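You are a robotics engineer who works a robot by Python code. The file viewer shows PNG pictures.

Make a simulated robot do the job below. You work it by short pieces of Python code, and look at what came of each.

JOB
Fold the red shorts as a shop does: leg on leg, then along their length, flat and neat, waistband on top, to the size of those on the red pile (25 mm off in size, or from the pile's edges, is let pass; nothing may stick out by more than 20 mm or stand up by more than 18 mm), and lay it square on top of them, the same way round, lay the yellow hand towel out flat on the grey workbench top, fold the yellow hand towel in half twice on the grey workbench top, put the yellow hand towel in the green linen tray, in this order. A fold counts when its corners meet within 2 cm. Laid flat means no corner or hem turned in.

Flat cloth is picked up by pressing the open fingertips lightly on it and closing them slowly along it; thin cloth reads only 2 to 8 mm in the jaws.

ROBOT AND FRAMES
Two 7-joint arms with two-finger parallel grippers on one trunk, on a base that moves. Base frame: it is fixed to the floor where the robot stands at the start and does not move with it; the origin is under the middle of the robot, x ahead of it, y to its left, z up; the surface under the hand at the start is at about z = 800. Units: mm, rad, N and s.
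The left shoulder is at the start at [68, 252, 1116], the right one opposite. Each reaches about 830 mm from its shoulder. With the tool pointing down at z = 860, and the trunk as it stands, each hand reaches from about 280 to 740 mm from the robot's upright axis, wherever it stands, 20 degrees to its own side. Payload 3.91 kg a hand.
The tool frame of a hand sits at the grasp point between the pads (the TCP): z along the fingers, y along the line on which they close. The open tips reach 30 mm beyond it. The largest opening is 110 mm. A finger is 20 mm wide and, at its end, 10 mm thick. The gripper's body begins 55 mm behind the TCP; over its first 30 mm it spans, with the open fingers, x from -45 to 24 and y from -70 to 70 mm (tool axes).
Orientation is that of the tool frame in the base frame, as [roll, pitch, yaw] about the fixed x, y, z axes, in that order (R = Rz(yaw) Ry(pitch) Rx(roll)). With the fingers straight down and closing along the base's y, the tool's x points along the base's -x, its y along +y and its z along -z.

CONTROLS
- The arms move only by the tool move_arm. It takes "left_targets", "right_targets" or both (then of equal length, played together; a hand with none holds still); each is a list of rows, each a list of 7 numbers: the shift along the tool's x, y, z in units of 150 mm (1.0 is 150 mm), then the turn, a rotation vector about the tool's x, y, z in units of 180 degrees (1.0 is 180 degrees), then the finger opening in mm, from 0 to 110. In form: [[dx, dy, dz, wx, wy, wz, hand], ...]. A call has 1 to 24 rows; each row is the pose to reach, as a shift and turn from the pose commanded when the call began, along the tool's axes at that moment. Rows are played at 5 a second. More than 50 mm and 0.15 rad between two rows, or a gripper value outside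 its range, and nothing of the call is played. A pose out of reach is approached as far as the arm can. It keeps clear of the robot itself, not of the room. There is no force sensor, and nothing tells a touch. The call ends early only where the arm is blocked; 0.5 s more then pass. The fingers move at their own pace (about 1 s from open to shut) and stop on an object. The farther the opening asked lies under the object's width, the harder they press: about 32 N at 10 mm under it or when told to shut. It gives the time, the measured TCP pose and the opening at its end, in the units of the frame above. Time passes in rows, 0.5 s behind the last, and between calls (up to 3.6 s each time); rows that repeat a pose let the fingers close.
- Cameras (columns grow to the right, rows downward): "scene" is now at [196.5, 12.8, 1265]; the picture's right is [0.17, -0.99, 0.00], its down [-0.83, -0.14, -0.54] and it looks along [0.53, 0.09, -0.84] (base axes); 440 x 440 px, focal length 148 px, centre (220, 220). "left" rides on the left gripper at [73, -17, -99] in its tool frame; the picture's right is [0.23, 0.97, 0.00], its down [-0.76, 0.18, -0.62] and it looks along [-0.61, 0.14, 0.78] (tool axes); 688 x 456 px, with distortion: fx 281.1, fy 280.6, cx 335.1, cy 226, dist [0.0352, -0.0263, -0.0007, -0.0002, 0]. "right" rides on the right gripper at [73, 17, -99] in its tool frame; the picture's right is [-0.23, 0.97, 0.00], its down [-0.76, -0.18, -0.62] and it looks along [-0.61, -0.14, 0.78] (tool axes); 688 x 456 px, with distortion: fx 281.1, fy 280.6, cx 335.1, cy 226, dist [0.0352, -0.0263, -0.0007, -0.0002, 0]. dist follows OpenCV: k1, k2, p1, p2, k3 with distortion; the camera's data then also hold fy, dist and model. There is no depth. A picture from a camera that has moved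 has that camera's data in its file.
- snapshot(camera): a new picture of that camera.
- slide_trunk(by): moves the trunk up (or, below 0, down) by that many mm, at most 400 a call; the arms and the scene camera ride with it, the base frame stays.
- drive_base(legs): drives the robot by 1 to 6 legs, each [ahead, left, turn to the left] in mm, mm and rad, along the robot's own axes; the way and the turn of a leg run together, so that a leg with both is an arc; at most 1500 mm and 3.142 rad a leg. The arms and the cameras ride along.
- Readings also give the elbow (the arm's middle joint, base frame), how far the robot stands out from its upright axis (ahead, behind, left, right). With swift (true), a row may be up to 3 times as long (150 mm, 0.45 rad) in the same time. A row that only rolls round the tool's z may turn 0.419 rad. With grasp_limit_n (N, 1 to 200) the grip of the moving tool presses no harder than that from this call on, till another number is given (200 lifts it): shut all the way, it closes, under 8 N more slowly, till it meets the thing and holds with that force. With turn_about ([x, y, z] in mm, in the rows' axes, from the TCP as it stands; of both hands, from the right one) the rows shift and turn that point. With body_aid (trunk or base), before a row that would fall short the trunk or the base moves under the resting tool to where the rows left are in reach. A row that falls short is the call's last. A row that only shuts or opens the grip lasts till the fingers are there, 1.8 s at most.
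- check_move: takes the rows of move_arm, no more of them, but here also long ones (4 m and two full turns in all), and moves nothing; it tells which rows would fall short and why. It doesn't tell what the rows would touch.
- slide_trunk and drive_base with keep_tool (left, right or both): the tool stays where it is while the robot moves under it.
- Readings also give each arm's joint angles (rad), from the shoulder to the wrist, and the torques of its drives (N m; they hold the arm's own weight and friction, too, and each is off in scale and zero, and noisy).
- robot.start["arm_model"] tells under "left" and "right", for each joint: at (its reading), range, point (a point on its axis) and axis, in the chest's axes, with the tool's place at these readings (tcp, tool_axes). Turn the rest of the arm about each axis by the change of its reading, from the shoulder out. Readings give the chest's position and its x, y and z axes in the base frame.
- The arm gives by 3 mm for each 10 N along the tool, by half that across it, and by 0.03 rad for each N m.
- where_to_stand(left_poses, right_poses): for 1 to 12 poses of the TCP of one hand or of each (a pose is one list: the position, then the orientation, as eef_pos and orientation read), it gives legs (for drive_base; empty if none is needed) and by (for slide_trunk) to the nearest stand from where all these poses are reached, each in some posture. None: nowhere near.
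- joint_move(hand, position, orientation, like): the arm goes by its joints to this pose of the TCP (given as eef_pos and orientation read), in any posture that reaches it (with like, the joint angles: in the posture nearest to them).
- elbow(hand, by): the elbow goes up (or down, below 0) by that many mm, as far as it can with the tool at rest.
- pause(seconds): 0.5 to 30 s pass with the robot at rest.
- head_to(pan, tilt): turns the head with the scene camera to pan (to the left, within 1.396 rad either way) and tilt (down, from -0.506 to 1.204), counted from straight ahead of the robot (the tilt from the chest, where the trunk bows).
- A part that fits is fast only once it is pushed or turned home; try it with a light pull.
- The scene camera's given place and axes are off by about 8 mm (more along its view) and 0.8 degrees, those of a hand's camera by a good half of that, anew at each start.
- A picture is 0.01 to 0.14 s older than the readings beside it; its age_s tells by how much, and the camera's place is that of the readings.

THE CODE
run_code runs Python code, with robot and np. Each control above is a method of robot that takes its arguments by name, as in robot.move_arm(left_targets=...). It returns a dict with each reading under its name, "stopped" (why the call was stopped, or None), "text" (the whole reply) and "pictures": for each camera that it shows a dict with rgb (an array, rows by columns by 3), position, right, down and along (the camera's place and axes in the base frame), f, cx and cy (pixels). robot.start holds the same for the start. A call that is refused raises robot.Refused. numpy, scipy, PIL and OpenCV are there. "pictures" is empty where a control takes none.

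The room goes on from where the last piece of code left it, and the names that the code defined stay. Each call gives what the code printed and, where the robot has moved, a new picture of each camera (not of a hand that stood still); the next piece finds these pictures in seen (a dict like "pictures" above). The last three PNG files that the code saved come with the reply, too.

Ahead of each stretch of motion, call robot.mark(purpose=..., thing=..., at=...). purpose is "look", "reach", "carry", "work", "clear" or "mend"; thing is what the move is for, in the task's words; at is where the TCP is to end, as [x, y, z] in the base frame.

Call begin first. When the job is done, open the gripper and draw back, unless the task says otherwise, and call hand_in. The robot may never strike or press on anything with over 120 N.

Request:
begin()

```text
The code runs in /workdir/runs/start0.
clock: 0.0
left_eef_pos: [432.6, -12.1, 1092.2]
left_orientation: [3.141, -0.001, -3.141]
left_finger_gap: 110.0
left_joint angles: [2.316, 0.182, -1.353, 1.646, -1.302, 1.806, -1.618]
left_joint torques: [15.47, 1.3, 8.04, -2.61, 0.03, 0.02, 0.0]
left_elbow: [386.5, 285.3, 1202.2]
right_eef_pos: [286.7, -415.5, 1050.1]
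right_orientation: [-3.141, 0.0, 3.141]
right_finger_gap: 110.1
right_joint angles: [-0.129, 1.457, 1.171, 2.363, 1.909, -2.011, 0.777]
right_joint torques: [6.14, 10.57, 5.13, -0.67, -0.09, 0.04, -0.14]
right_elbow: [69.8, -585.2, 1100.6]
trunk travel left (down, up): [-380.0, 134.0]
robot x, y, heading: [-0.4, 1.7, 0.004]
stands out: [483.0, 298.0, 345.0, 655.0]
chest position: [51.2, -0.3, 1125.7]
chest axes: [[0.8782, 0.0, -0.4784], [0.0, 1.0, 0.0], [0.4784, 0.0, 0.8782]]
head pan, tilt: [0.171, 0.998]
at 0 s; pictures: scene, right, left
```

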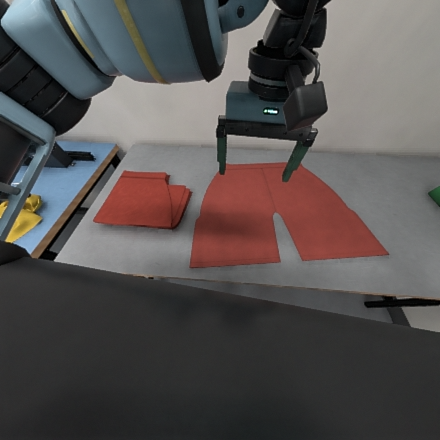

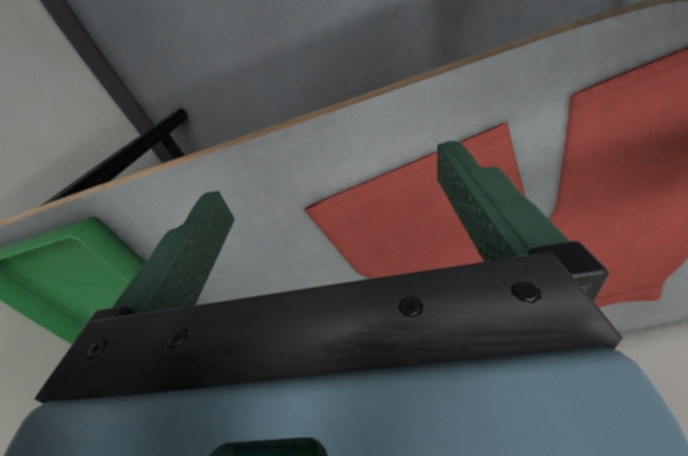

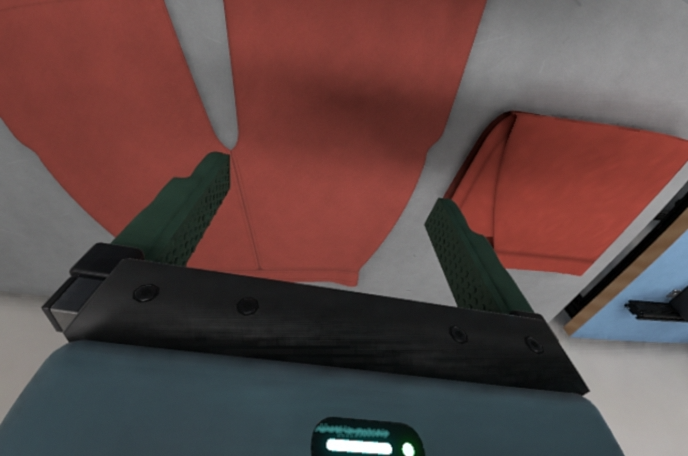

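```python
import numpy as np, cv2, json
from PIL import Image
from scipy.spatial.transform import Rotation as Rot
S=robot.start
print(S.keys())
for k,v in S['pictures'].items():
    print(k,{a:(b if a!='rgb' else b.shape) for a,b in v.items()})
print(S['arm_model'])
print(S['text'])
def up(pic,name,s=3,box=None):
    im=pic['rgb']
    if box: im=im[box[1]:box[3],box[0]:box[2]]
    Image.fromarray(cv2.resize(im,None,fx=s,fy=s,interpolation=cv2.INTER_CUBIC)).save(name)
up(S['pictures']['scene'],'a.png',3)
```

```text
dict_keys(['stopped', 'text', 'clock', 'left_eef_pos', 'left_orientation', 'left_finger_gap', 'left_joint angles', 'left_joint torques', 'left_elbow', 'right_eef_pos', 'right_orientation', 'right_finger_gap', 'right_joint angles', 'right_joint torques', 'right_elbow', 'trunk travel left (down, up)', 'robot x, y, heading', 'stands out', 'chest position', 'chest axes', 'head pan, tilt', 'pictures', 'arm_model'])
scene {'position': array([ 196.5,   12.8, 1265. ]), 'right': array([ 0.17  , -0.9854,  0.    ]), 'down': array([-0.8283, -0.1429, -0.5418]), 'along': array([ 0.5339,  0.0921, -0.8405]), 'f': 147.5, 'cx': 220.0, 'cy': 220.0, 'age_s': 0.029, 'rgb': (440, 440, 3)}
right {'position': array([ 212.2, -396.4, 1148.2]), 'right': array([2.270e-01, 9.739e-01, 7.000e-04]), 'down': array([ 0.7614, -0.1779,  0.6234]), 'along': array([ 0.6072, -0.141 , -0.7819]), 'f': 281.1, 'cx': 335.1, 'cy': 226.0, 'fy': 280.6, 'dist': array([ 0.0352, -0.0263, -0.0007, -0.0002,  0.    ]), 'model': 'radial', 'age_s': 0.045, 'rgb': (456, 688, 3)}
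left {'position': array([ 358.8,  -29.7, 1190.9]), 'right': array([-2.271e-01,  9.738e-01, -1.000e-04]), 'down': array([0.762 , 0.1778, 0.6226]), 'along': array([ 0.6064,  0.1413, -0.7825]), 'f': 281.1, 'cx': 335.1, 'cy': 226.0, 'fy': 280.6, 'dist': array([ 0.0352, -0.0263, -0.0007, -0.0002,  0.    ]), 'model': 'radial', 'age_s': 0.031, 'rgb': (456, 688, 3)}
{'left': {'at': [2.31535, 0.18151, -1.3535, 1.64654, -1.30254, 1.80607, -1.61757], 'range': [[-1.15192, 2.96706], [-0.40143, 2.56563], [-2.56563, 2.56563], [0.03491, 2.51327], [-2.86234, 2.86234], [-2.00713, 2.00713], [-3.00197, 3.00197]], 'point': [[20.0, 182.0, 0.0], [20.0, 252.0, 0.0], [92.2, 270.0, 66.5], [260.2, 283.2, 230.2], [274.8, 191.0, 273.0], [259.9, -11.9, 320.4], [286.2, -11.9, 272.1]], 'axis': [[0.0, -1.0, 0.0], [-0.6777, 0.0, 0.7354], [-0.7233, -0.1805, -0.6666], [0.6903, -0.2121, -0.6917], [0.0713, 0.9713, -0.2267], [0.8772, 0.0472, 0.4778], [-0.4784, 0.0, 0.8782]], 'slides': [False, False, False, False, False, False, False], 'tcp': [350.8, -11.9, 153.5], 'tool_axes': [[-0.8782, -0.0005, -0.4784], [-0.0004, 1.0, -0.0002], [0.4784, 0.0, -0.8782]]}, 'right': {'at': [-0.12933, 1.45665, 1.17199, 2.36387, 1.90939, -2.0101, 0.77597], 'range': [[-1.15192, 2.96706], [-0.40143, 2.56563], [-2.56563, 2.56563], [0.03491, 2.51327], [-2.86234, 2.86234], [-2.00713, 2.00713], [-3.00197, 3.00197]], 'point': [[20.0, -182.0, 0.0], [20.0, -252.0, 0.0], [18.5, -351.2, -11.3], [30.2, -585.8, -11.8], [76.4, -546.6, 71.2], [152.4, -414.1, 213.7], [178.7, -414.1, 165.4]], 'axis': [[0.0, -1.0, 0.0], [-0.9916, 0.0, 0.129], [-0.0147, -0.9935, -0.1129], [-0.864, -0.0442, 0.5015], [0.3636, 0.6343, 0.6823], [0.6155, -0.7133, 0.3352], [0.4783, 0.0, -0.8782]], 'slides': [False, False, False, False, False, False, False], 'tcp': [243.2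, -414.1, 46.9], 'tool_axes': [[-0.8782, -0.0006, -0.4783], [-0.0006, 1.0, -0.0003], [0.4783, 0.0, -0.8782]]}}
clock: 0.0
left_eef_pos: [432.6, -12.1, 1092.2]
left_orientation: [3.141, -0.001, -3.141]
left_finger_gap: 110.0
left_joint angles: [2.316, 0.182, -1.353, 1.646, -1.302, 1.806, -1.618]
left_joint torques: [15.47, 1.3, 8.04, -2.61, 0.03, 0.02, 0.0]
left_elbow: [386.5, 285.3, 1202.2]
right_eef_pos: [286.7, -415.5, 1050.1]
right_orientation: [-3.141, 0.0, 3.141]
right_finger_gap: 110.1
right_joint angles: [-0.129, 1.457, 1.171, 2.363, 1.909, -2.011, 0.777]
right_joint torques: [6.14, 10.57, 5.13, -0.67, -0.09, 0.04, -0.14]
right_elbow: [69.8, -585.2, 1100.6]
trunk travel left (down, up): [-380.0, 134.0]
robot x, y, heading: [-0.4, 1.7, 0.004]
stands out: [483.0, 298.0, 345.0, 655.0]
chest position: [51.2, -0.3, 1125.7]
chest axes: [[0.8782, 0.0, -0.4784], [0.0, 1.0, 0.0], [0.4784, 0.0, 0.8782]]
head pan, tilt: [0.171, 0.998]
at 0 s; pictures: a.png
```

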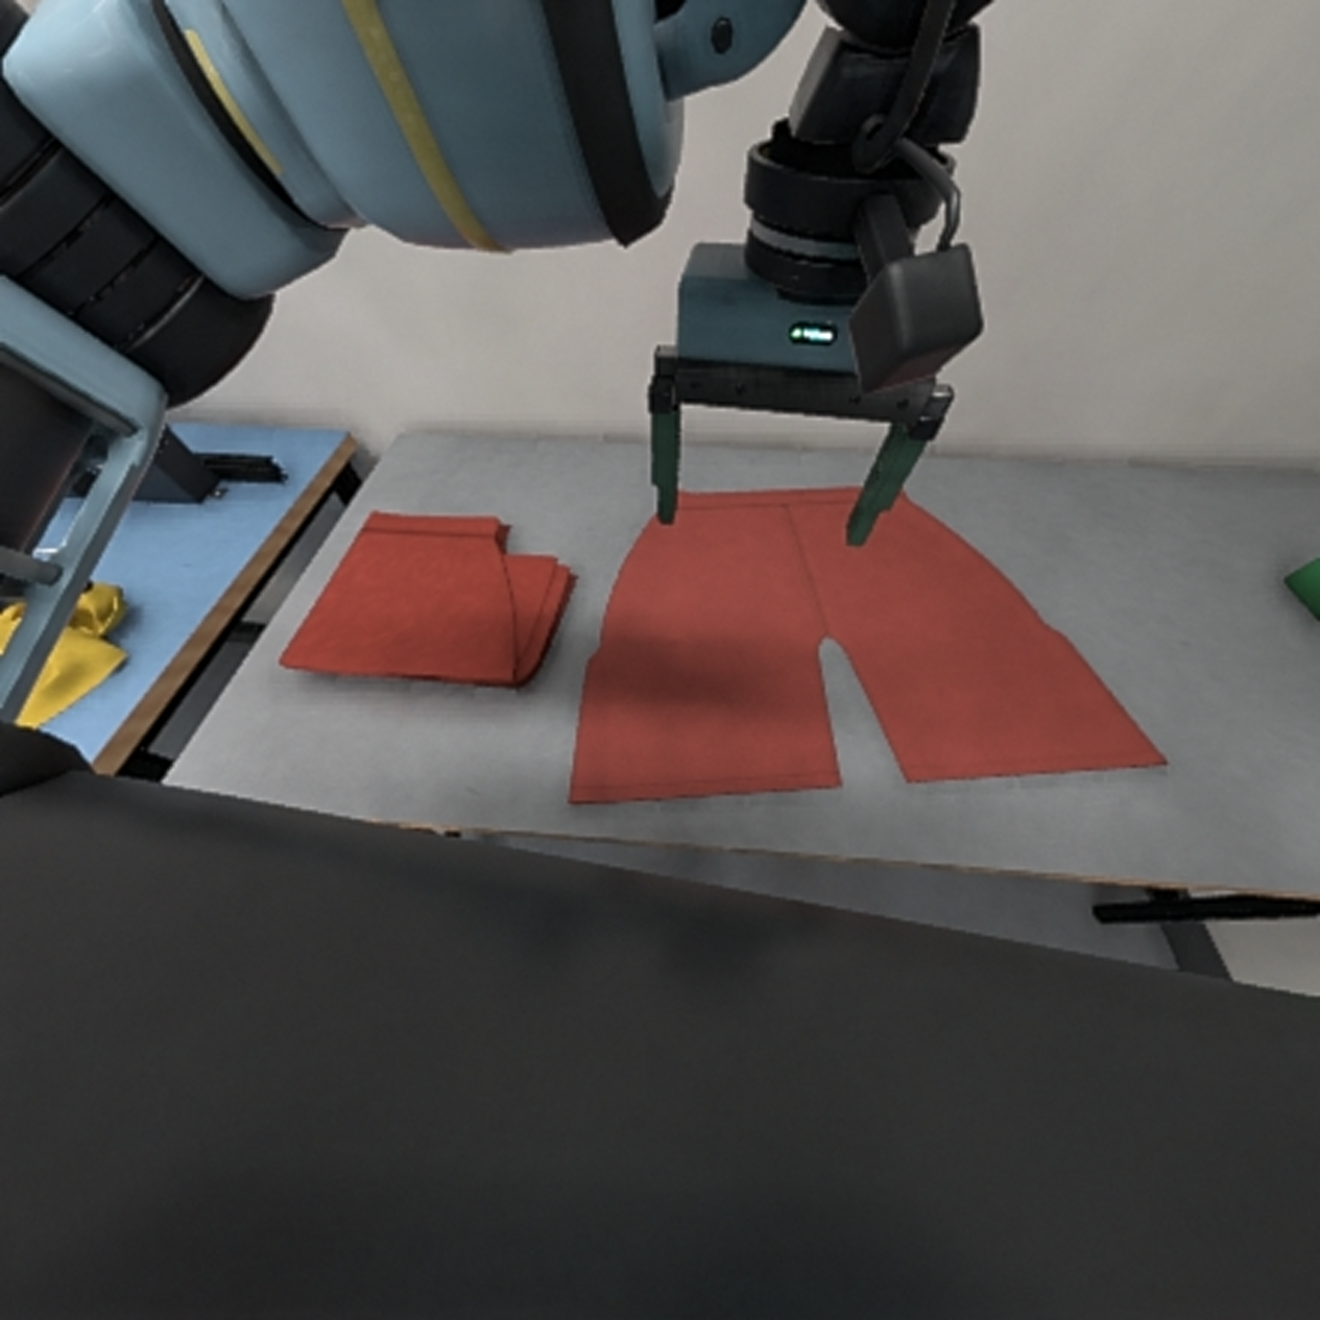

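```python
def proj(pic,P):
    P=np.asarray(P,float); d=P-pic['position']
    z=d@pic['along']; x=(d@pic['right'])/z; y=(d@pic['down'])/z
    if 'dist' in pic:
        k1,k2,p1,p2,k3=pic['dist']; r2=x*x+y*y
        bad=r2>3.2
        g=1+k1*r2+k2*r2*r2+k3*r2**3
        x,y=x*g+2*p1*x*y+p2*(r2+2*x*x), y*g+p1*(r2+2*y*y)+2*p2*x*y
        x=np.where(bad,1e4,x)
    u=pic['f']*x+pic['cx']; v=pic.get('fy',pic['f'])*y+pic['cy']
    u=np.where(z>1,u,-1e4)
    return np.stack([u,v],-1)
def ray(pic,u,v):
    x=(u-pic['cx'])/pic['f']; y=(v-pic['cy'])/pic.get('fy',pic['f'])
    if 'dist' in pic:
        K=np.array([[pic['f'],0,pic['cx']],[0,pic['fy'],pic['cy']],[0,0,1]])
        x,y=cv2.undistortPointsIter(np.array([[[u,v]]],float),K,np.array(pic['dist']),None,None,(3,50,1e-8))[0,0]
    d=pic['along']+x*pic['right']+y*pic['down']
    return d/np.linalg.norm(d)
def bp(pic,u,v,z=800):
    d=ray(pic,u,v); t=(z-pic['position'][2])/d[2]
    return pic['position']+t*d
def tri(obs):
    A=np.zeros((3,3));b=np.zeros(3)
    for pic,u,v in obs:
        d=ray(pic,u,v);M=np.eye(3)-np.outer(d,d);A+=M;b+=M@pic['position']
    P=np.linalg.solve(A,b)
    return P,[np.round(proj(p,P)-[u,v],1) for p,u,v in obs]
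def ortho(pic,xr=(250,1000),yr=(-750,750),z=800,s=1.0,grid=50,name=None,pts=None):
    xs=np.arange(xr[1],xr[0],-1/s); ys=np.arange(yr[1],yr[0],-1/s)
    X,Y=np.meshgrid(xs,ys,indexing='ij')
    uv=proj(pic,np.stack([X,Y,np.full_like(X,z)],-1)).astype(np.float32)
    im=cv2.remap(np.ascontiguousarray(pic['rgb']),uv[...,0],uv[...,1],cv2.INTER_CUBIC)
    if grid:
        ov=im.copy()
        for x in np.arange(np.ceil(xr[0]/grid)*grid,xr[1],grid):
            r=int(round((xr[1]-x)*s)); cv2.line(ov,(0,r),(im.shape[1],r),(255,255,255),1)
        for y in np.arange(np.ceil(yr[0]/grid)*grid,yr[1],grid):
            c=int(round((yr[1]-y)*s)); cv2.line(ov,(c,0),(c,im.shape[0]),(255,255,255),1)
        im=cv2.addWeighted(ov,0.22,im,0.78,0)
        for x in np.arange(np.ceil(xr[0]/grid)*grid,xr[1],grid):
            r=int(round((xr[1]-x)*s)); cv2.putText(im,str(int(x)),(2,r+4),0,0.4,(0,255,255),1)
        for y in np.arange(np.ceil(yr[0]/grid)*grid,yr[1],grid):
            c=int(round((yr[1]-y)*s)); cv2.putText(im,str(int(y)),(c-14,12),0,0.4,(0,255,255),1)
    if pts is not None:
        for p in pts:
            cv2.circle(im,(int(round((yr[1]-p[1])*s)),int(round((xr[1]-p[0])*s))),3,(0,0,255),-1)
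    if name: Image.fromarray(im).save(name)
    return im
P0=S['pictures']
ortho(P0['scene'],name='a.png',yr=(-800,800),xr=(200,1100))
ortho(P0['left'],name='b.png',yr=(-800,800),xr=(200,1100))
ortho(P0['right'],name='c.png',yr=(-1100,500),xr=(200,1100));
```

```text
at 0 s; pictures: a.png, b.png, c.png
```

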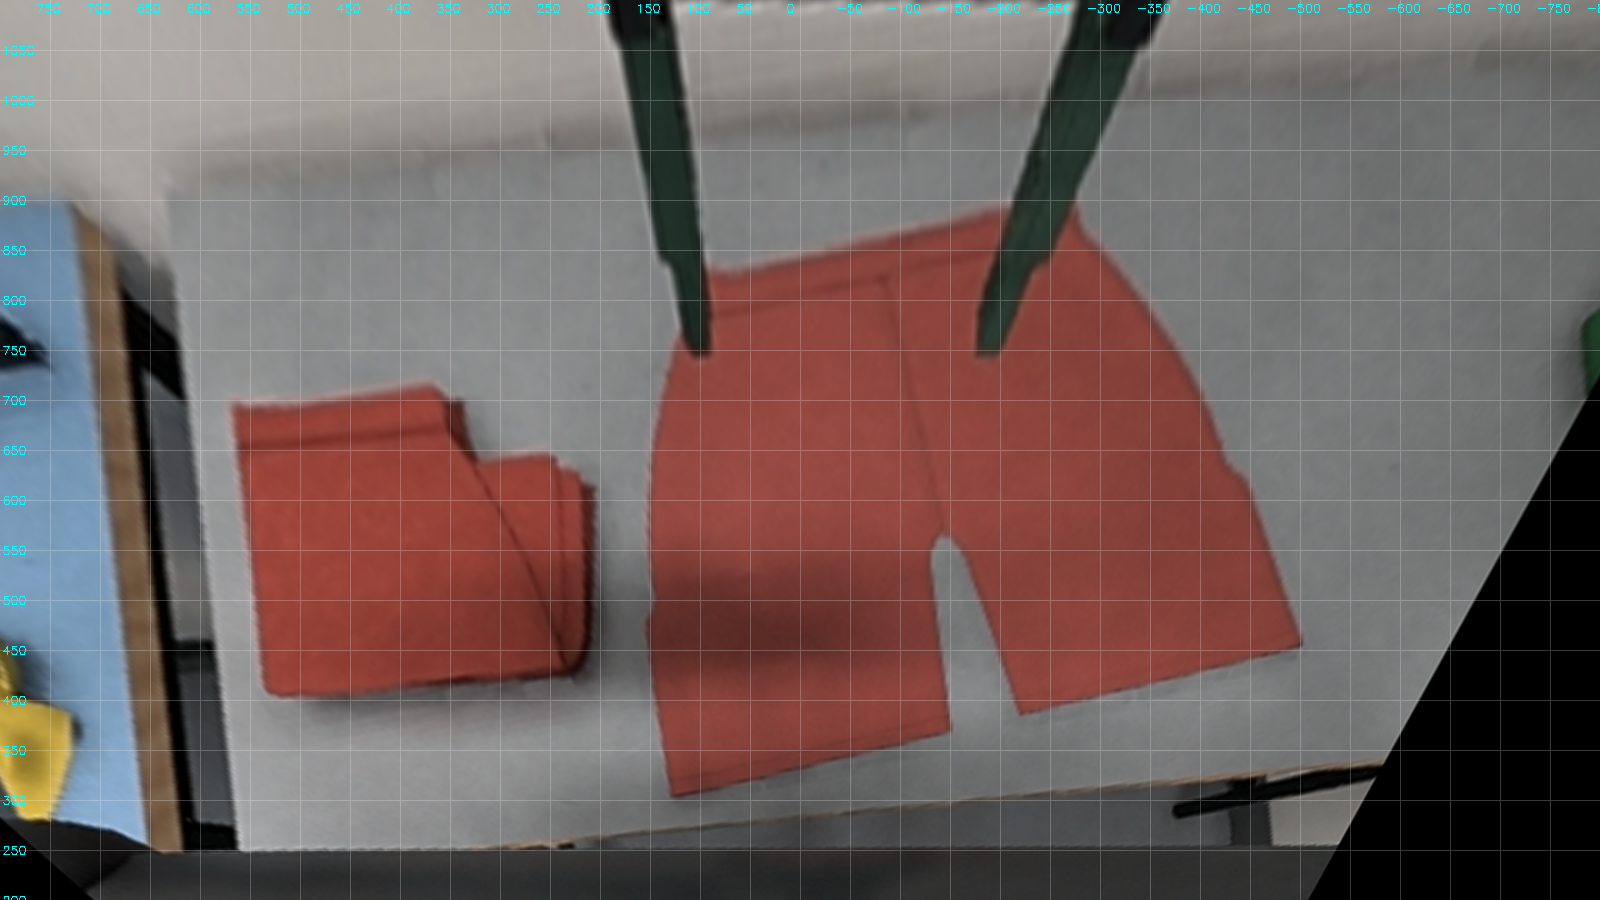

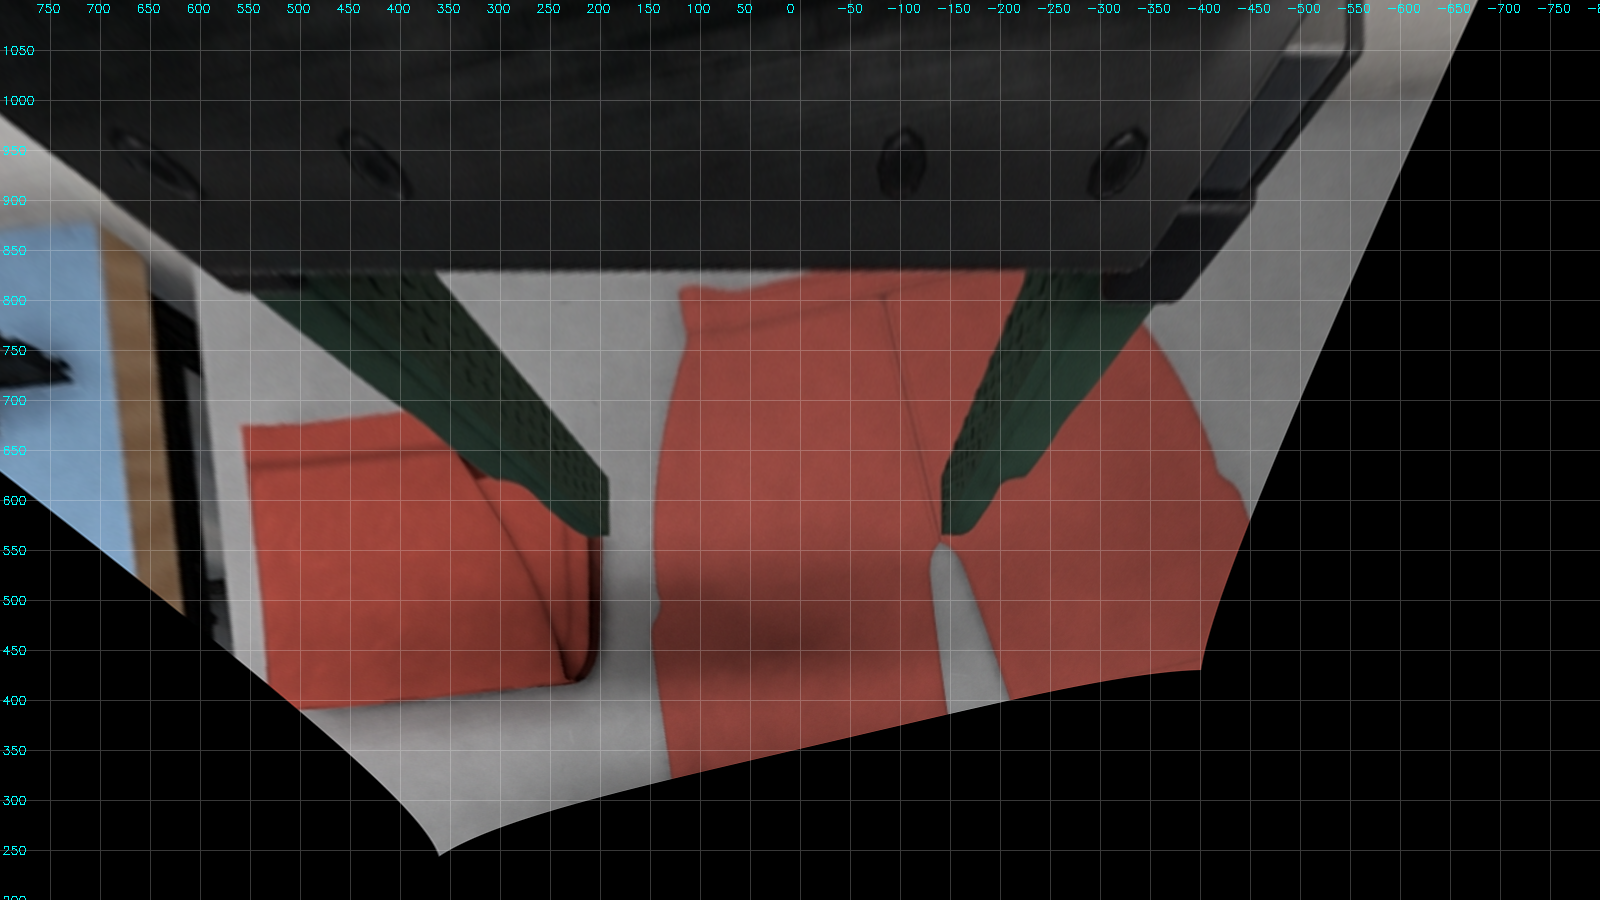

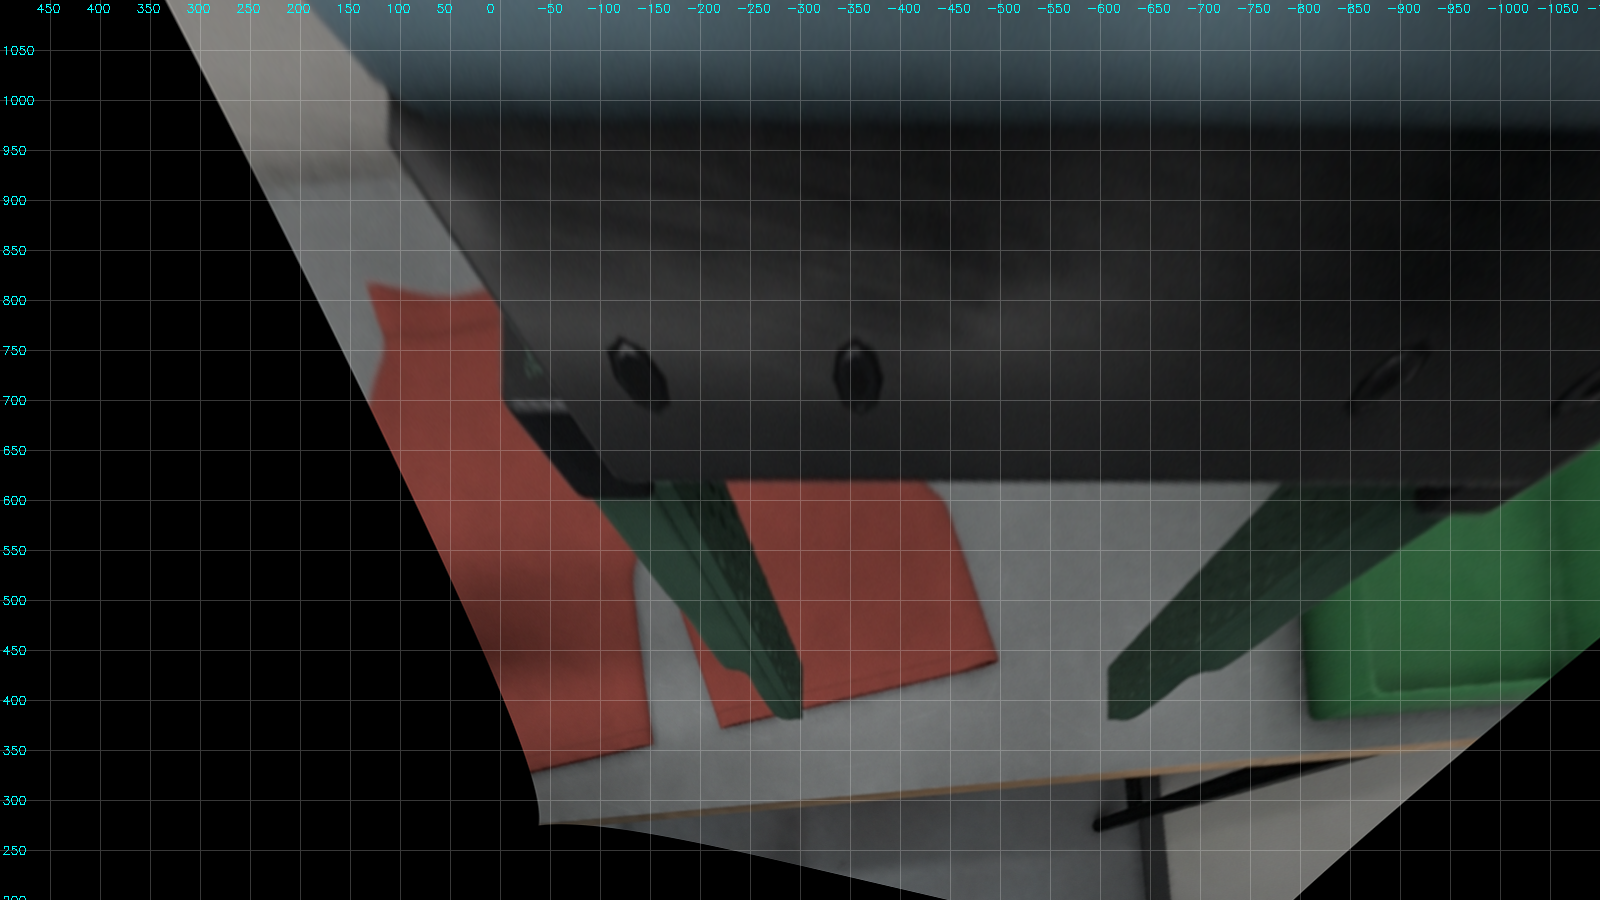

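```python
import time
up(P0['left'],'a.png',4,(400,80,688,330))
up(P0['right'],'b.png',4,(280,40,688,320))
up(P0['scene'],'c.png',8,(80,150,220,250))
dn=[np.pi,0,np.pi]
for L,R in [([[795,105,830]+dn,[860,-260,832]+dn],[[315,110,830]+dn,[450,-480,832]+dn]),
            ([[795,105,830]+dn],None),([[860,-260,830]+dn],None),([[1000,0,830]+dn],None),([[950,0,830]+dn],None),([[900,0,830]+dn],None)]:
    kw={'left_poses':L}
    if R: kw['right_poses']=R
    r=robot.where_to_stand(**kw)
    print(L,R,'\n  ',r['text'] if r else r)
```

```text
[[795, 105, 830, 3.141592653589793, 0, 3.141592653589793], [860, -260, 832, 3.141592653589793, 0, 3.141592653589793]] [[315, 110, 830, 3.141592653589793, 0, 3.141592653589793], [450, -480, 832, 3.141592653589793, 0, 3.141592653589793]] 
   legs: None
by: None
[[795, 105, 830, 3.141592653589793, 0, 3.141592653589793]] None 
   legs: [[225.0, -75.0, 0.0]]
by: 0.0
[[860, -260, 830, 3.141592653589793, 0, 3.141592653589793]] None 
   legs: [[225.0, -450.0, 0.0], [0.0, 0.0, -0.262]]
by: 0.0
[[1000, 0, 830, 3.141592653589793, 0, 3.141592653589793]] None 
   legs: None
by: None
[[950, 0, 830, 3.141592653589793, 0, 3.141592653589793]] None 
   legs: [[225.0, -225.0, 0.0], [0.0, 0.0, -0.524]]
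by: 100.0
[[900, 0, 830, 3.141592653589793, 0, 3.141592653589793]] None 
   legs: [[150.0, -150.0, 0.0], [0.0, 0.0, -0.524]]
by: 0.0
at 0 s; pictures: scene, a.png, b.png, c.png
```

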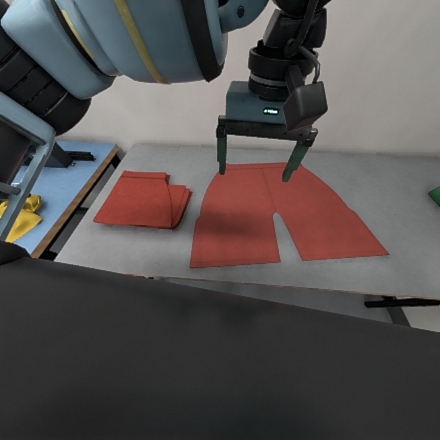

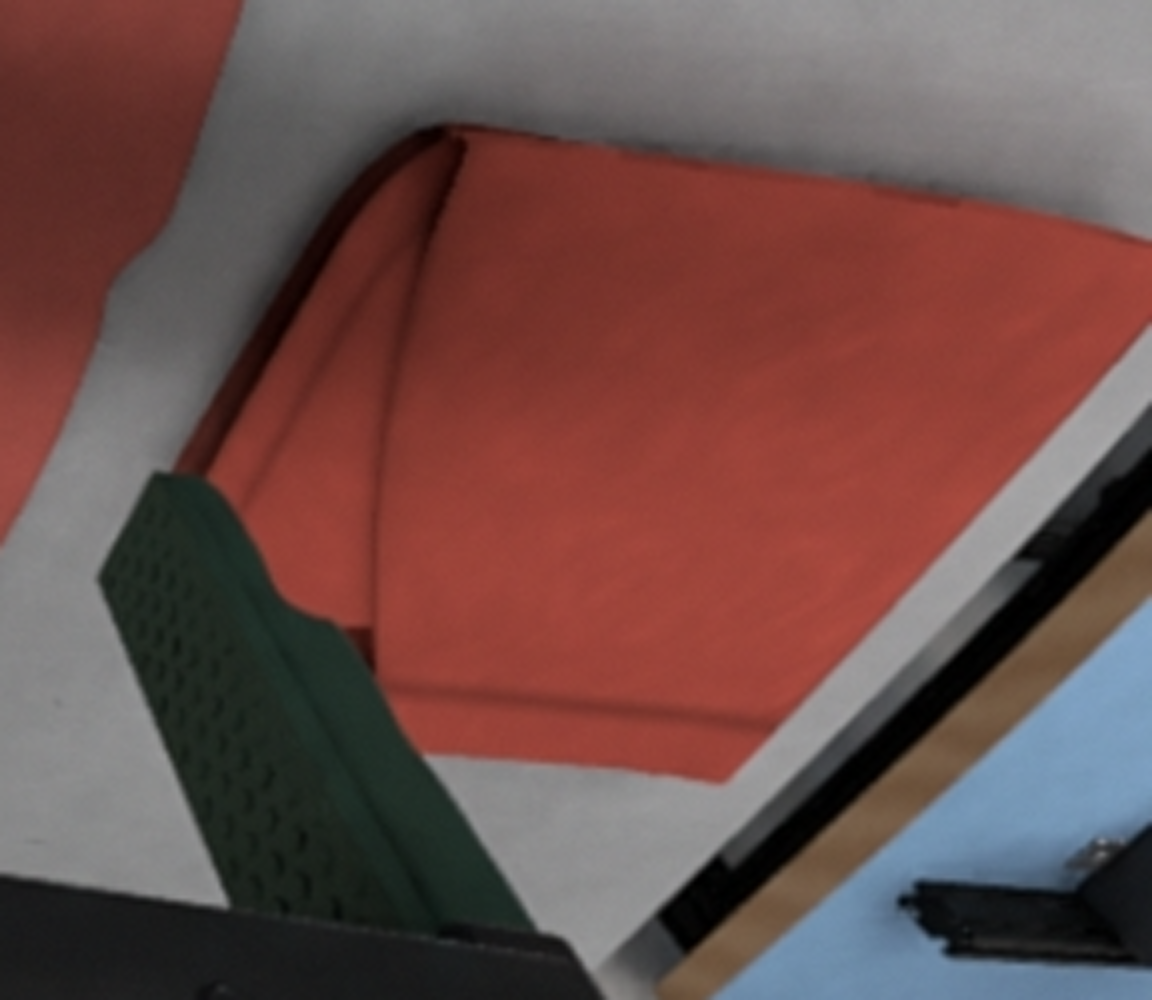

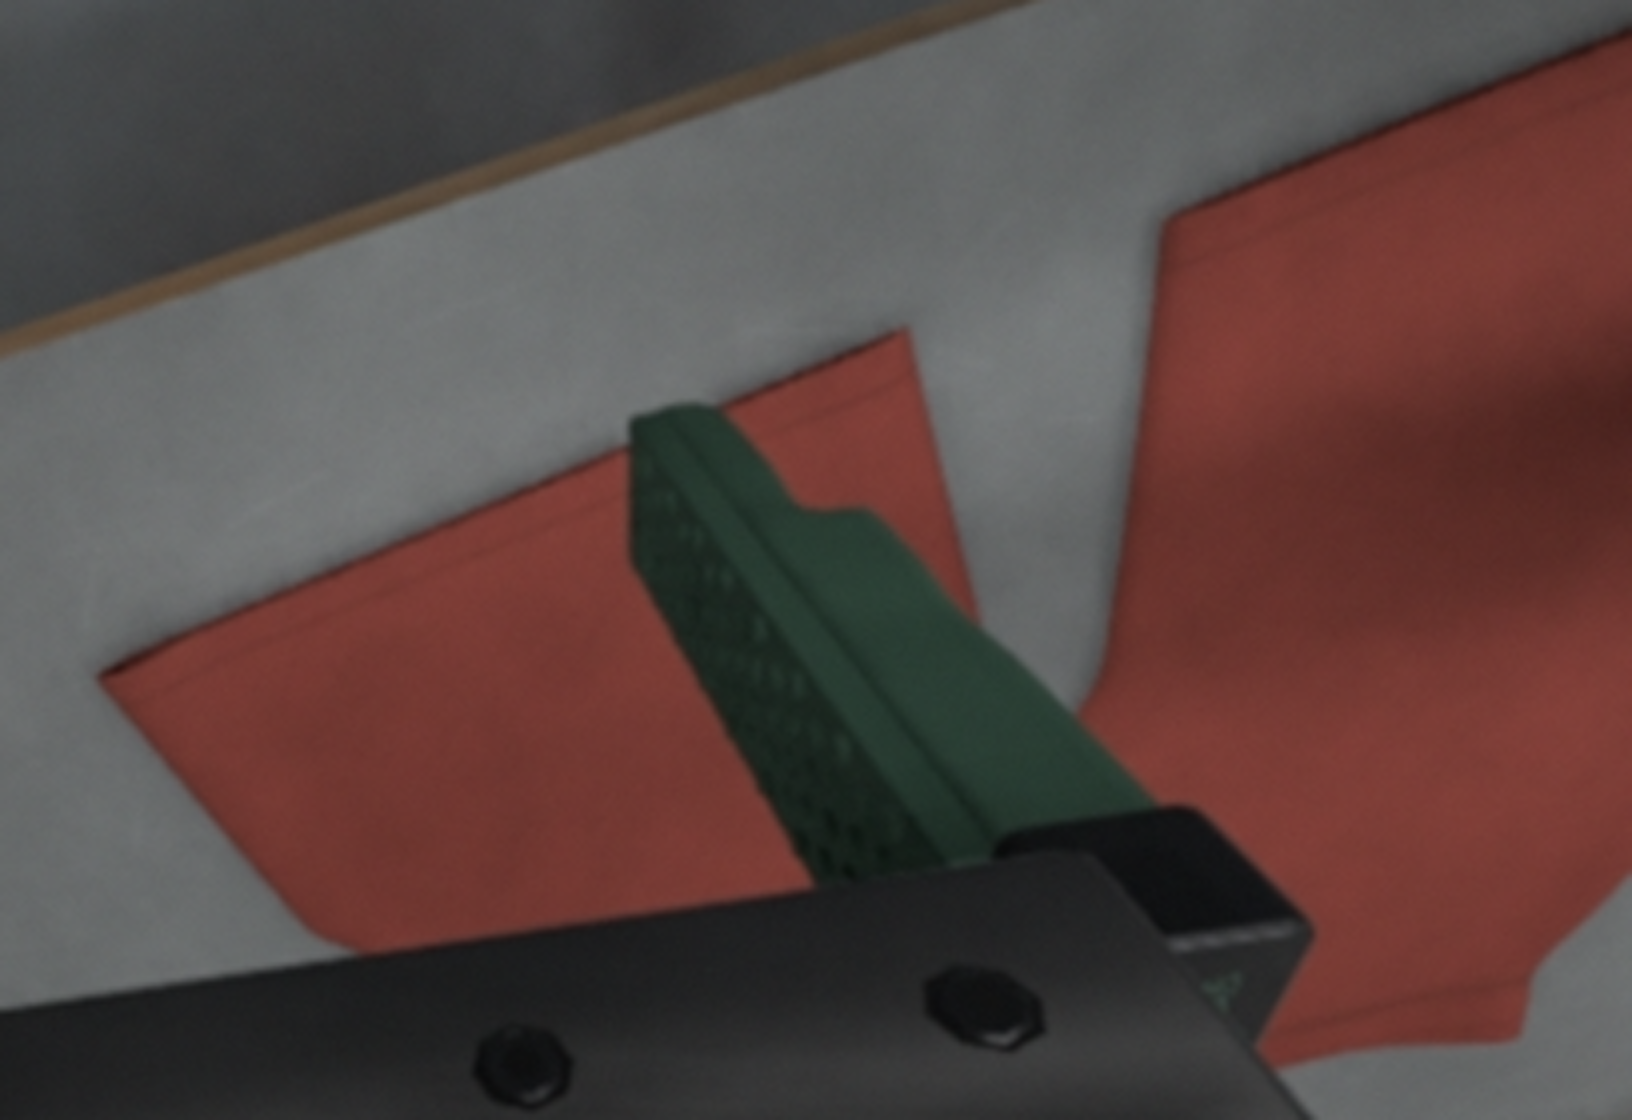

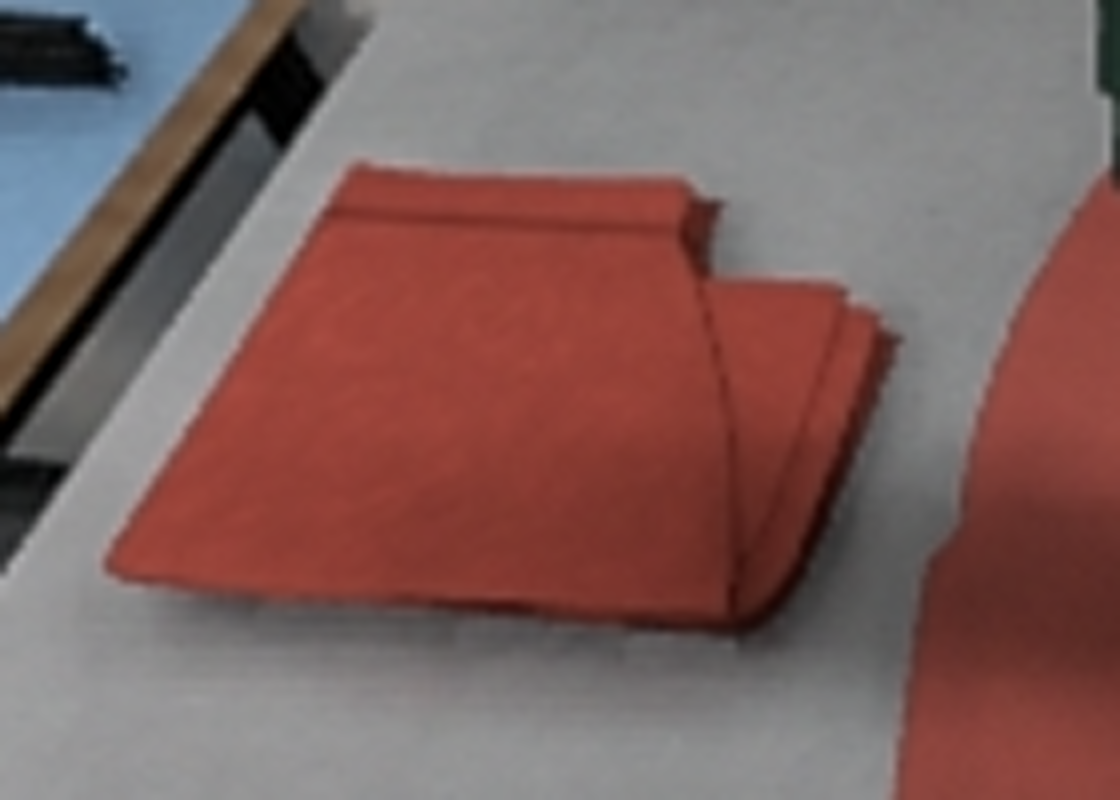

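```python
from scipy.optimize import least_squares
from scipy.spatial.transform import Slerp
AM=S['arm_model']
def Rz(a): return Rot.from_euler('z',a).as_matrix()
def Rv(v): return Rot.from_rotvec(v).as_matrix()
def rpy(R): return list(Rot.from_matrix(R).as_euler('xyz'))
def Rrpy(o): return Rot.from_euler('xyz',o).as_matrix()
DOWN=np.array([[-1.,0,0],[0,1,0],[0,0,-1]])
def tool(yaw=0,lean=0,lean_dir=0):
    # fingers down, turned by yaw about vertical; body leans by 'lean' toward the heading lean_dir
    ax=np.array([-np.sin(lean_dir),np.cos(lean_dir),0])
    return Rv(ax*lean)@Rz(yaw)@DOWN
def fk(h,q,full=False):
    m=AM[h];R=np.eye(3);t=np.zeros(3);pts=[];axs=[]
    for i in range(7):
        a=np.array(m['axis'][i]);a=a/np.linalg.norm(a);p=np.array(m['point'][i])
        pts.append(R@p+t);axs.append(R@a)
        Ri=Rv(a*(q[i]-m['at'][i]))
        t=t+R@(p-Ri@p);R=R@Ri
    P=R@np.array(m['tcp'])+t;RR=R@np.array(m['tool_axes']).T
    return (P,RR,np.array(pts),np.array(axs)) if full else (P,RR)
def chest(st): return np.array(st['chest position']),np.array(st['chest axes']).T
def base_of(st):
    c,C=chest(st);h=np.arctan2(-C[0,1],C[1,1]);return np.array([st['robot x, y, heading'][0],st['robot x, y, heading'][1],h])
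def ik(h,p,R,q0,ch,w=0.02):
    c,C=ch;pl=C.T@(np.array(p)-c);Rl=C.T@R
    lo,hi=np.array(AM[h]['range']).T
    def f(q):
        P,RR=fk(h,q)
        return np.r_[(P-pl)/10,Rot.from_matrix(RR@Rl.T).as_rotvec()*20,w*(q-q0)]
    r=least_squares(f,np.clip(q0,lo+.03,hi-.03),bounds=(lo+.02,hi-.02),max_nfev=60)
    return r.x,np.linalg.norm(r.fun[:6])*10
ST=S
CMD={'left':[np.array(S['left_eef_pos']),DOWN.copy(),110.],'right':[np.array(S['right_eef_pos']),DOWN.copy(),110.]}
def rows_of(h,poses,cmd=None):
    p0,R0,_=cmd or CMD[h]
    return [[*map(float,R0.T@(np.array(p)-p0)/150),*map(float,Rot.from_matrix(R0.T@R).as_rotvec()/np.pi),float(g)] for p,R,g in poses]
def to_cur(B,p,R):
    # a pose seen from a planned stand B, put into the present stand
    b=base_of(ST);Q=Rz(b[2]-B[2])
    return Q@(np.array(p,float)-[B[0],B[1],0])+[b[0],b[1],0],Q@R
def chk(B=None,left=None,right=None):
    kw={}
    for h,ps in(('left',left),('right',right)):
        if ps:
            if B is not None: ps=[(*to_cur(B,p,R),g) for p,R,g in ps]
            kw[h+'_targets']=rows_of(h,ps)
    return robot.check_move(**kw)
yaw=np.radians(12)
for B in [(50,250,-.78),(100,200,-.6),(80,150,-.5),(100,100,-.5),(50,100,-.7)]:
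    r=chk(B,left=[([790,100,950],tool(yaw),50),([790,100,830],tool(yaw),50)],right=[([320,110,950],tool(yaw),50),([320,110,830],tool(yaw),50)])
    print(B,r['text'])
print(r.keys())
```

```text
(50, 250, -0.78) right hand would fall short: row 1, 2 (row 1: joint 4 at its end (1 is at the shoulder); short by 426.0 mm and 0.803 rad; another posture of the arm reaches the last pose; with body_aid the robot looks for a place from which the rows are in reach)
(100, 200, -0.6) right hand would fall short: row 1, 2 (row 1: joint 4 at its end (1 is at the shoulder); short by 409.0 mm and 0.681 rad; another posture of the arm reaches the last pose; with body_aid the robot looks for a place from which the rows are in reach)
(80, 150, -0.5) right hand would fall short: row 1, 2 (row 1: joint 4 at its end (1 is at the shoulder); short by 438.0 mm and 0.611 rad; another posture of the arm reaches the last pose; with body_aid the robot looks for a place from which the rows are in reach)
(100, 100, -0.5) right hand would fall short: row 1, 2 (row 1: joint 4 at its end (1 is at the shoulder); short by 484.0 mm and 0.628 rad; another posture of the arm reaches the last pose; with body_aid the robot looks for a place from which the rows are in reach)
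(50, 100, -0.7) right hand would fall short: row 1, 2 (row 1: joint 4 at its end (1 is at the shoulder); short by 543.0 mm and 0.803 rad; no clear posture reaches the last pose from here; it does with the base 0.0 mm ahead and 100.0 to the left; it does with the tool turned by [0.157, 0.209, 0.0] rad about the base axes; with body_aid the robot looks for a place from which the rows are in reach)
dict_keys(['stopped', 'text', 'right hand would fall short', 'pictures'])
at 0 s; pictures: scene
```

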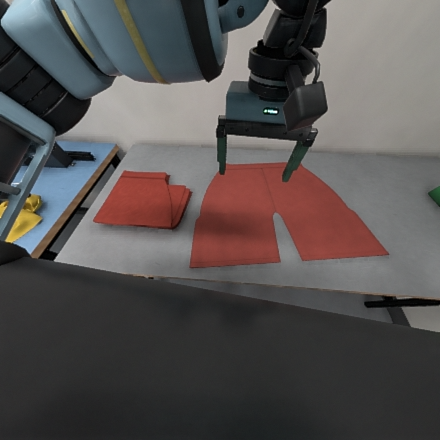

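```python
def inB(B,p): return Rz(-B[2])@(np.array(p,float)-[B[0],B[1],0])
def frB(B,p): return Rz(B[2])@np.array(p,float)+[B[0],B[1],0]
for B in [(50,250,-.78),(100,200,-.6),(80,150,-.5),(100,100,-.5),(20,150,-.6),(0,100,-.6),(60,60,-.4)]:
    print(B,inB(B,[790,100,830]).round(),inB(B,[320,110,830]).round())
    Rm=tool(B[2]+(yaw-B[2])*.4)
    r=chk(B,left=[(frB(B,[500,200,1050]),Rm,50),(frB(B,[550,300,1000]),tool(yaw),50),([790,100,950],tool(yaw),50),([790,100,830],tool(yaw),50)],
          right=[(frB(B,[450,-350,1000]),Rm,50),(frB(B,[420,-100,950]),tool(yaw),50),([320,110,900],tool(yaw),50),([320,110,830],tool(yaw),50)])
    print('   ',r['text'])
```

```text
(50, 250, -0.78) [632. 414. 830.] [290.  90. 830.]
    right hand would fall short: row 2, 3, 4 (row 2: joint 2 at its end (1 is at the shoulder); short by 9.0 mm and 0.017 rad; another posture of the arm reaches the last pose; with body_aid the robot looks for a place from which the rows are in reach)
(100, 200, -0.6) [626. 307. 830.] [232.  50. 830.]
    right hand would fall short: row 2, 3, 4 (row 2: joint 2 at its end (1 is at the shoulder); short by 9.0 mm and 0.017 rad; another posture of the arm reaches the last pose; with body_aid the robot looks for a place from which the rows are in reach)
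(80, 150, -0.5) [647. 297. 830.] [230.  80. 830.]
    right hand would fall short: row 2, 3, 4 (row 2: joint 2 at its end (1 is at the shoulder); short by 9.0 mm and 0.017 rad; another posture of the arm reaches the last pose; with body_aid the robot looks for a place from which the rows are in reach)
(100, 100, -0.5) [606. 331. 830.] [188. 114. 830.]
    right hand would fall short: row 2, 3, 4 (row 2: joint 2 at its end (1 is at the shoulder); short by 9.0 mm and 0.017 rad; another posture of the arm reaches the last pose; with body_aid the robot looks for a place from which the rows are in reach)
(20, 150, -0.6) [664. 394. 830.] [270. 136. 830.]
    right hand would fall short: row 2, 3, 4 (row 2: joint 2 at its end (1 is at the shoulder); short by 9.0 mm and 0.017 rad; another posture of the arm reaches the last pose; with body_aid the robot looks for a place from which the rows are in reach)
(0, 100, -0.6) [652. 446. 830.] [258. 189. 830.]
    right hand would fall short: row 2, 3, 4 (row 2: joint 2 at its end (1 is at the shoulder); short by 9.0 mm and 0.017 rad; no clear posture reaches the last pose from here; it does with the base 71.0 mm ahead and 71.0 to the left; it does with the tool turned by [0.175, 0.192, 0.0] rad about the base axes; with body_aid the robot looks for a place from which the rows are in reach)
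(60, 60, -0.4) [657. 321. 830.] [220. 147. 830.]
    right hand would fall short: row 2, 3, 4 (row 2: joint 2 at its end (1 is at the shoulder); short by 9.0 mm and 0.017 rad; another posture of the arm reaches the last pose; with body_aid the robot looks for a place from which the rows are in reach)
at 0 s; pictures: scene
```

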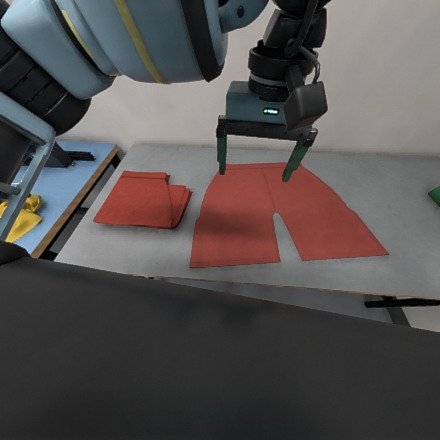

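```python
import itertools
qL=np.array(S['left_joint angles']);qR=np.array(S['right_joint angles'])
P,R_,pts,_=fk('left',qL,True)
for sg in itertools.product([1,-1],repeat=4):
    q=qL.copy();q[[2,4,5,6]]*=sg
    P2,R2,p2,_=fk('right',q,True)
    if np.linalg.norm(P2*[1,-1,1]-P)<15: print(sg,P2.round(),R2.round(2).tolist(),R_.round(2).tolist())
CH0=chest(S)
rng=np.random.default_rng(0)
def margin(h,q):
    lo,hi=np.array(AM[h]['range']).T;return np.minimum(q-lo,hi-q)
def sols(h,p,R,ch=CH0,n=25):
    lo,hi=np.array(AM[h]['range']).T;out=[]
    for i in range(n):
        q,e=ik(h,p,R,rng.uniform(lo,hi),ch,w=0.001)
        if e<1:
            el=ch[1]@fk(h,q,True)[2][3]+ch[0]
            out.append((margin(h,q).min(),q,el))
    out.sort(key=lambda a:-a[0]);return out
for h,p,R in [('right',[290,90,830],tool(1.0)),('right',[500,-70,830],tool(1.0)),('left',[632,414,830],tool(1.0))]:
    print(h,p)
    for m,q,el in sols(h,p,R)[:10]: print('  ',round(m,2),q.round(2),el.round())
```

```text
(1, 1, 1, 1) [351.  12. 154.] [[-0.88, 0.0, 0.48], [0.0, 1.0, 0.0], [-0.48, 0.0, -0.88]] [[-0.88, -0.0, 0.48], [-0.0, 1.0, -0.0], [-0.48, -0.0, -0.88]]
(1, 1, 1, -1) [351.  12. 154.] [[0.87, -0.08, 0.48], [-0.1, -1.0, 0.0], [0.48, -0.05, -0.88]] [[-0.88, -0.0, 0.48], [-0.0, 1.0, -0.0], [-0.48, -0.0, -0.88]]
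right [290, 90, 830]
   0.35 [ 1.75 -0.05 -1.64  1.91 -1.89  1.63 -2.17] [ 382. -204. 1011.]
   0.34 [ 1.86 -0.07 -1.72  1.91 -1.81  1.52 -2.14] [ 391. -201. 1044.]
   0.32 [ 1.7  -0.05 -1.6   1.91  1.22 -1.68  0.95] [ 377. -205.  996.]
   0.32 [ 1.7  -0.05 -1.6   1.91 -1.92  1.68 -2.19] [ 377. -205.  995.]
   0.3 [ 2.02 -0.1  -1.83  1.91 -1.7   1.34 -2.11] [ 396. -190. 1093.]
   0.13 [ 1.5  -0.06 -1.45  1.91  1.06 -1.88  0.86] [ 349. -202.  941.]
   0.02 [ 2.6  -0.38 -2.2   1.91  1.94 -0.67  0.94] [ 336. -107. 1253.]
right [500, -70, 830]
   0.6 [ 2.15  0.34 -1.96  1.65  1.62 -1.2   0.29] [ 392. -337. 1129.]
   0.52 [ 1.86  0.4  -1.59  1.65  1.37 -1.49  0.27] [ 381. -353. 1050.]
   0.27 [ 1.61  0.36 -1.25  1.65  1.15 -1.74  0.19] [ 361. -343.  981.]
   0.1 [ 1.76  0.39 -1.46  1.65 -1.85  1.59 -2.9 ] [ 374. -352. 1023.]
   0.06 [ 2.43  0.16 -2.36  1.65 -1.17  0.86 -2.94] [ 387. -283. 1212.]
   0.04 [ 2.45  0.13 -2.4   1.65 -1.13  0.82 -2.96] [ 386. -276. 1219.]
left [632, 414, 830]
   0.67 [ 1.98  0.74 -1.75  0.97  1.65 -1.34  1.23] [ 334.  454. 1088.]
   0.56 [ 1.85  0.74 -1.46  0.97 -1.68  1.45 -1.91] [ 329.  454. 1062.]
   0.55 [ 1.83  0.74 -1.43  0.97  1.44 -1.46  1.23] [ 328.  454. 1058.]
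   0.54 [ 1.83  0.74 -1.41  0.97 -1.72  1.47 -1.91] [ 328.  454. 1056.]
   0.33 [ 1.58  0.65 -0.84  0.97  1.02 -1.68  1.15] [ 325.  435. 1003.]
   0.3 [ 2.17 -0.1   2.18  0.97 -2.02 -1.15  0.26] [ 402.  242. 1133.]
   0.29 [ 1.54  0.61 -0.72  0.97  0.92 -1.72  1.12] [325. 427. 993.]
   0.27 [ 1.68 -0.14  1.09  0.97 -1.01 -1.68  0.29] [ 383.  233. 1003.]
   0.25 [ 1.6  -0.08  0.89  0.97 -0.82 -1.76  0.35] [375. 247. 983.]
   0.21 [ 1.47  0.53 -0.48  0.97  0.71 -1.8   1.05] [327. 408. 973.]
at 0 s; pictures: none, as the robot has not moved
```

```python
print('right foot tip',bp(P0['right'],183,115,30).round(),bp(P0['scene'],366,304,30).round(), tri([(P0['right'],183,115),(P0['scene'],366,304)]))
print('left dark spot',bp(P0['scene'],150,277,30).round())
print('edge',[bp(P0['right'],u,v).round() for u,v in [(5,221),(280,124),(533,42)]])
def PS(p,R): return [*map(float,p),*map(float,rpy(R))]
def wts(L=None,R=None):
    kw={}
    if L: kw['left_poses']=[PS(*a[:2]) for a in L]
    if R: kw['right_poses']=[PS(*a[:2]) for a in R]
    r=robot.where_to_stand(**kw);return r['legs'],r['by']
T=tool(yaw)
print(wts([([790,100,830],T)],[([320,110,830],T)]))
print(wts([([790,100,830],T),([825,-80,990],T)],[([320,110,830],T),([385,-185,1060],T)]))
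TL=tool(yaw,.6,yaw-np.pi/2)
print(wts([([860,-260,835],TL)],[([450,-480,835],TL)]))
print(wts([([860,-260,835],TL),([825,-80,990],T)],[([450,-480,835],TL),([385,-185,1060],T)]))
print(wts([([860,-260,835],T)],[([450,-480,835],T)]))
up(P0['scene'],'a.png',8,(100,240,260,320))
up(P0['right'],'b.png',3,(0,0,400,300))
```

```text
right foot tip [  417. -1042.    30.] [  444. -1024.    30.] (array([  444.75632762, -1084.76767078,   -43.28528654]), [array([1.9, 3.4]), array([0.5, 2.1])])
left dark spot [353. 606.  30.]
edge [array([ 356., -959.,  800.]), array([ 312., -489.,  800.]), array([ 292., -205.,  800.])]
([[75.0, 225.0, 0.0], [0.0, 0.0, -1.047]], 0.0)
(None, None)
([[225.0, -525.0, 0.0], [0.0, 0.0, -0.262]], 0.0)
(None, None)
([[225.0, -450.0, 0.0], [0.0, 0.0, -0.262]], 0.0)
at 0 s; pictures: scene, a.png, b.png
```

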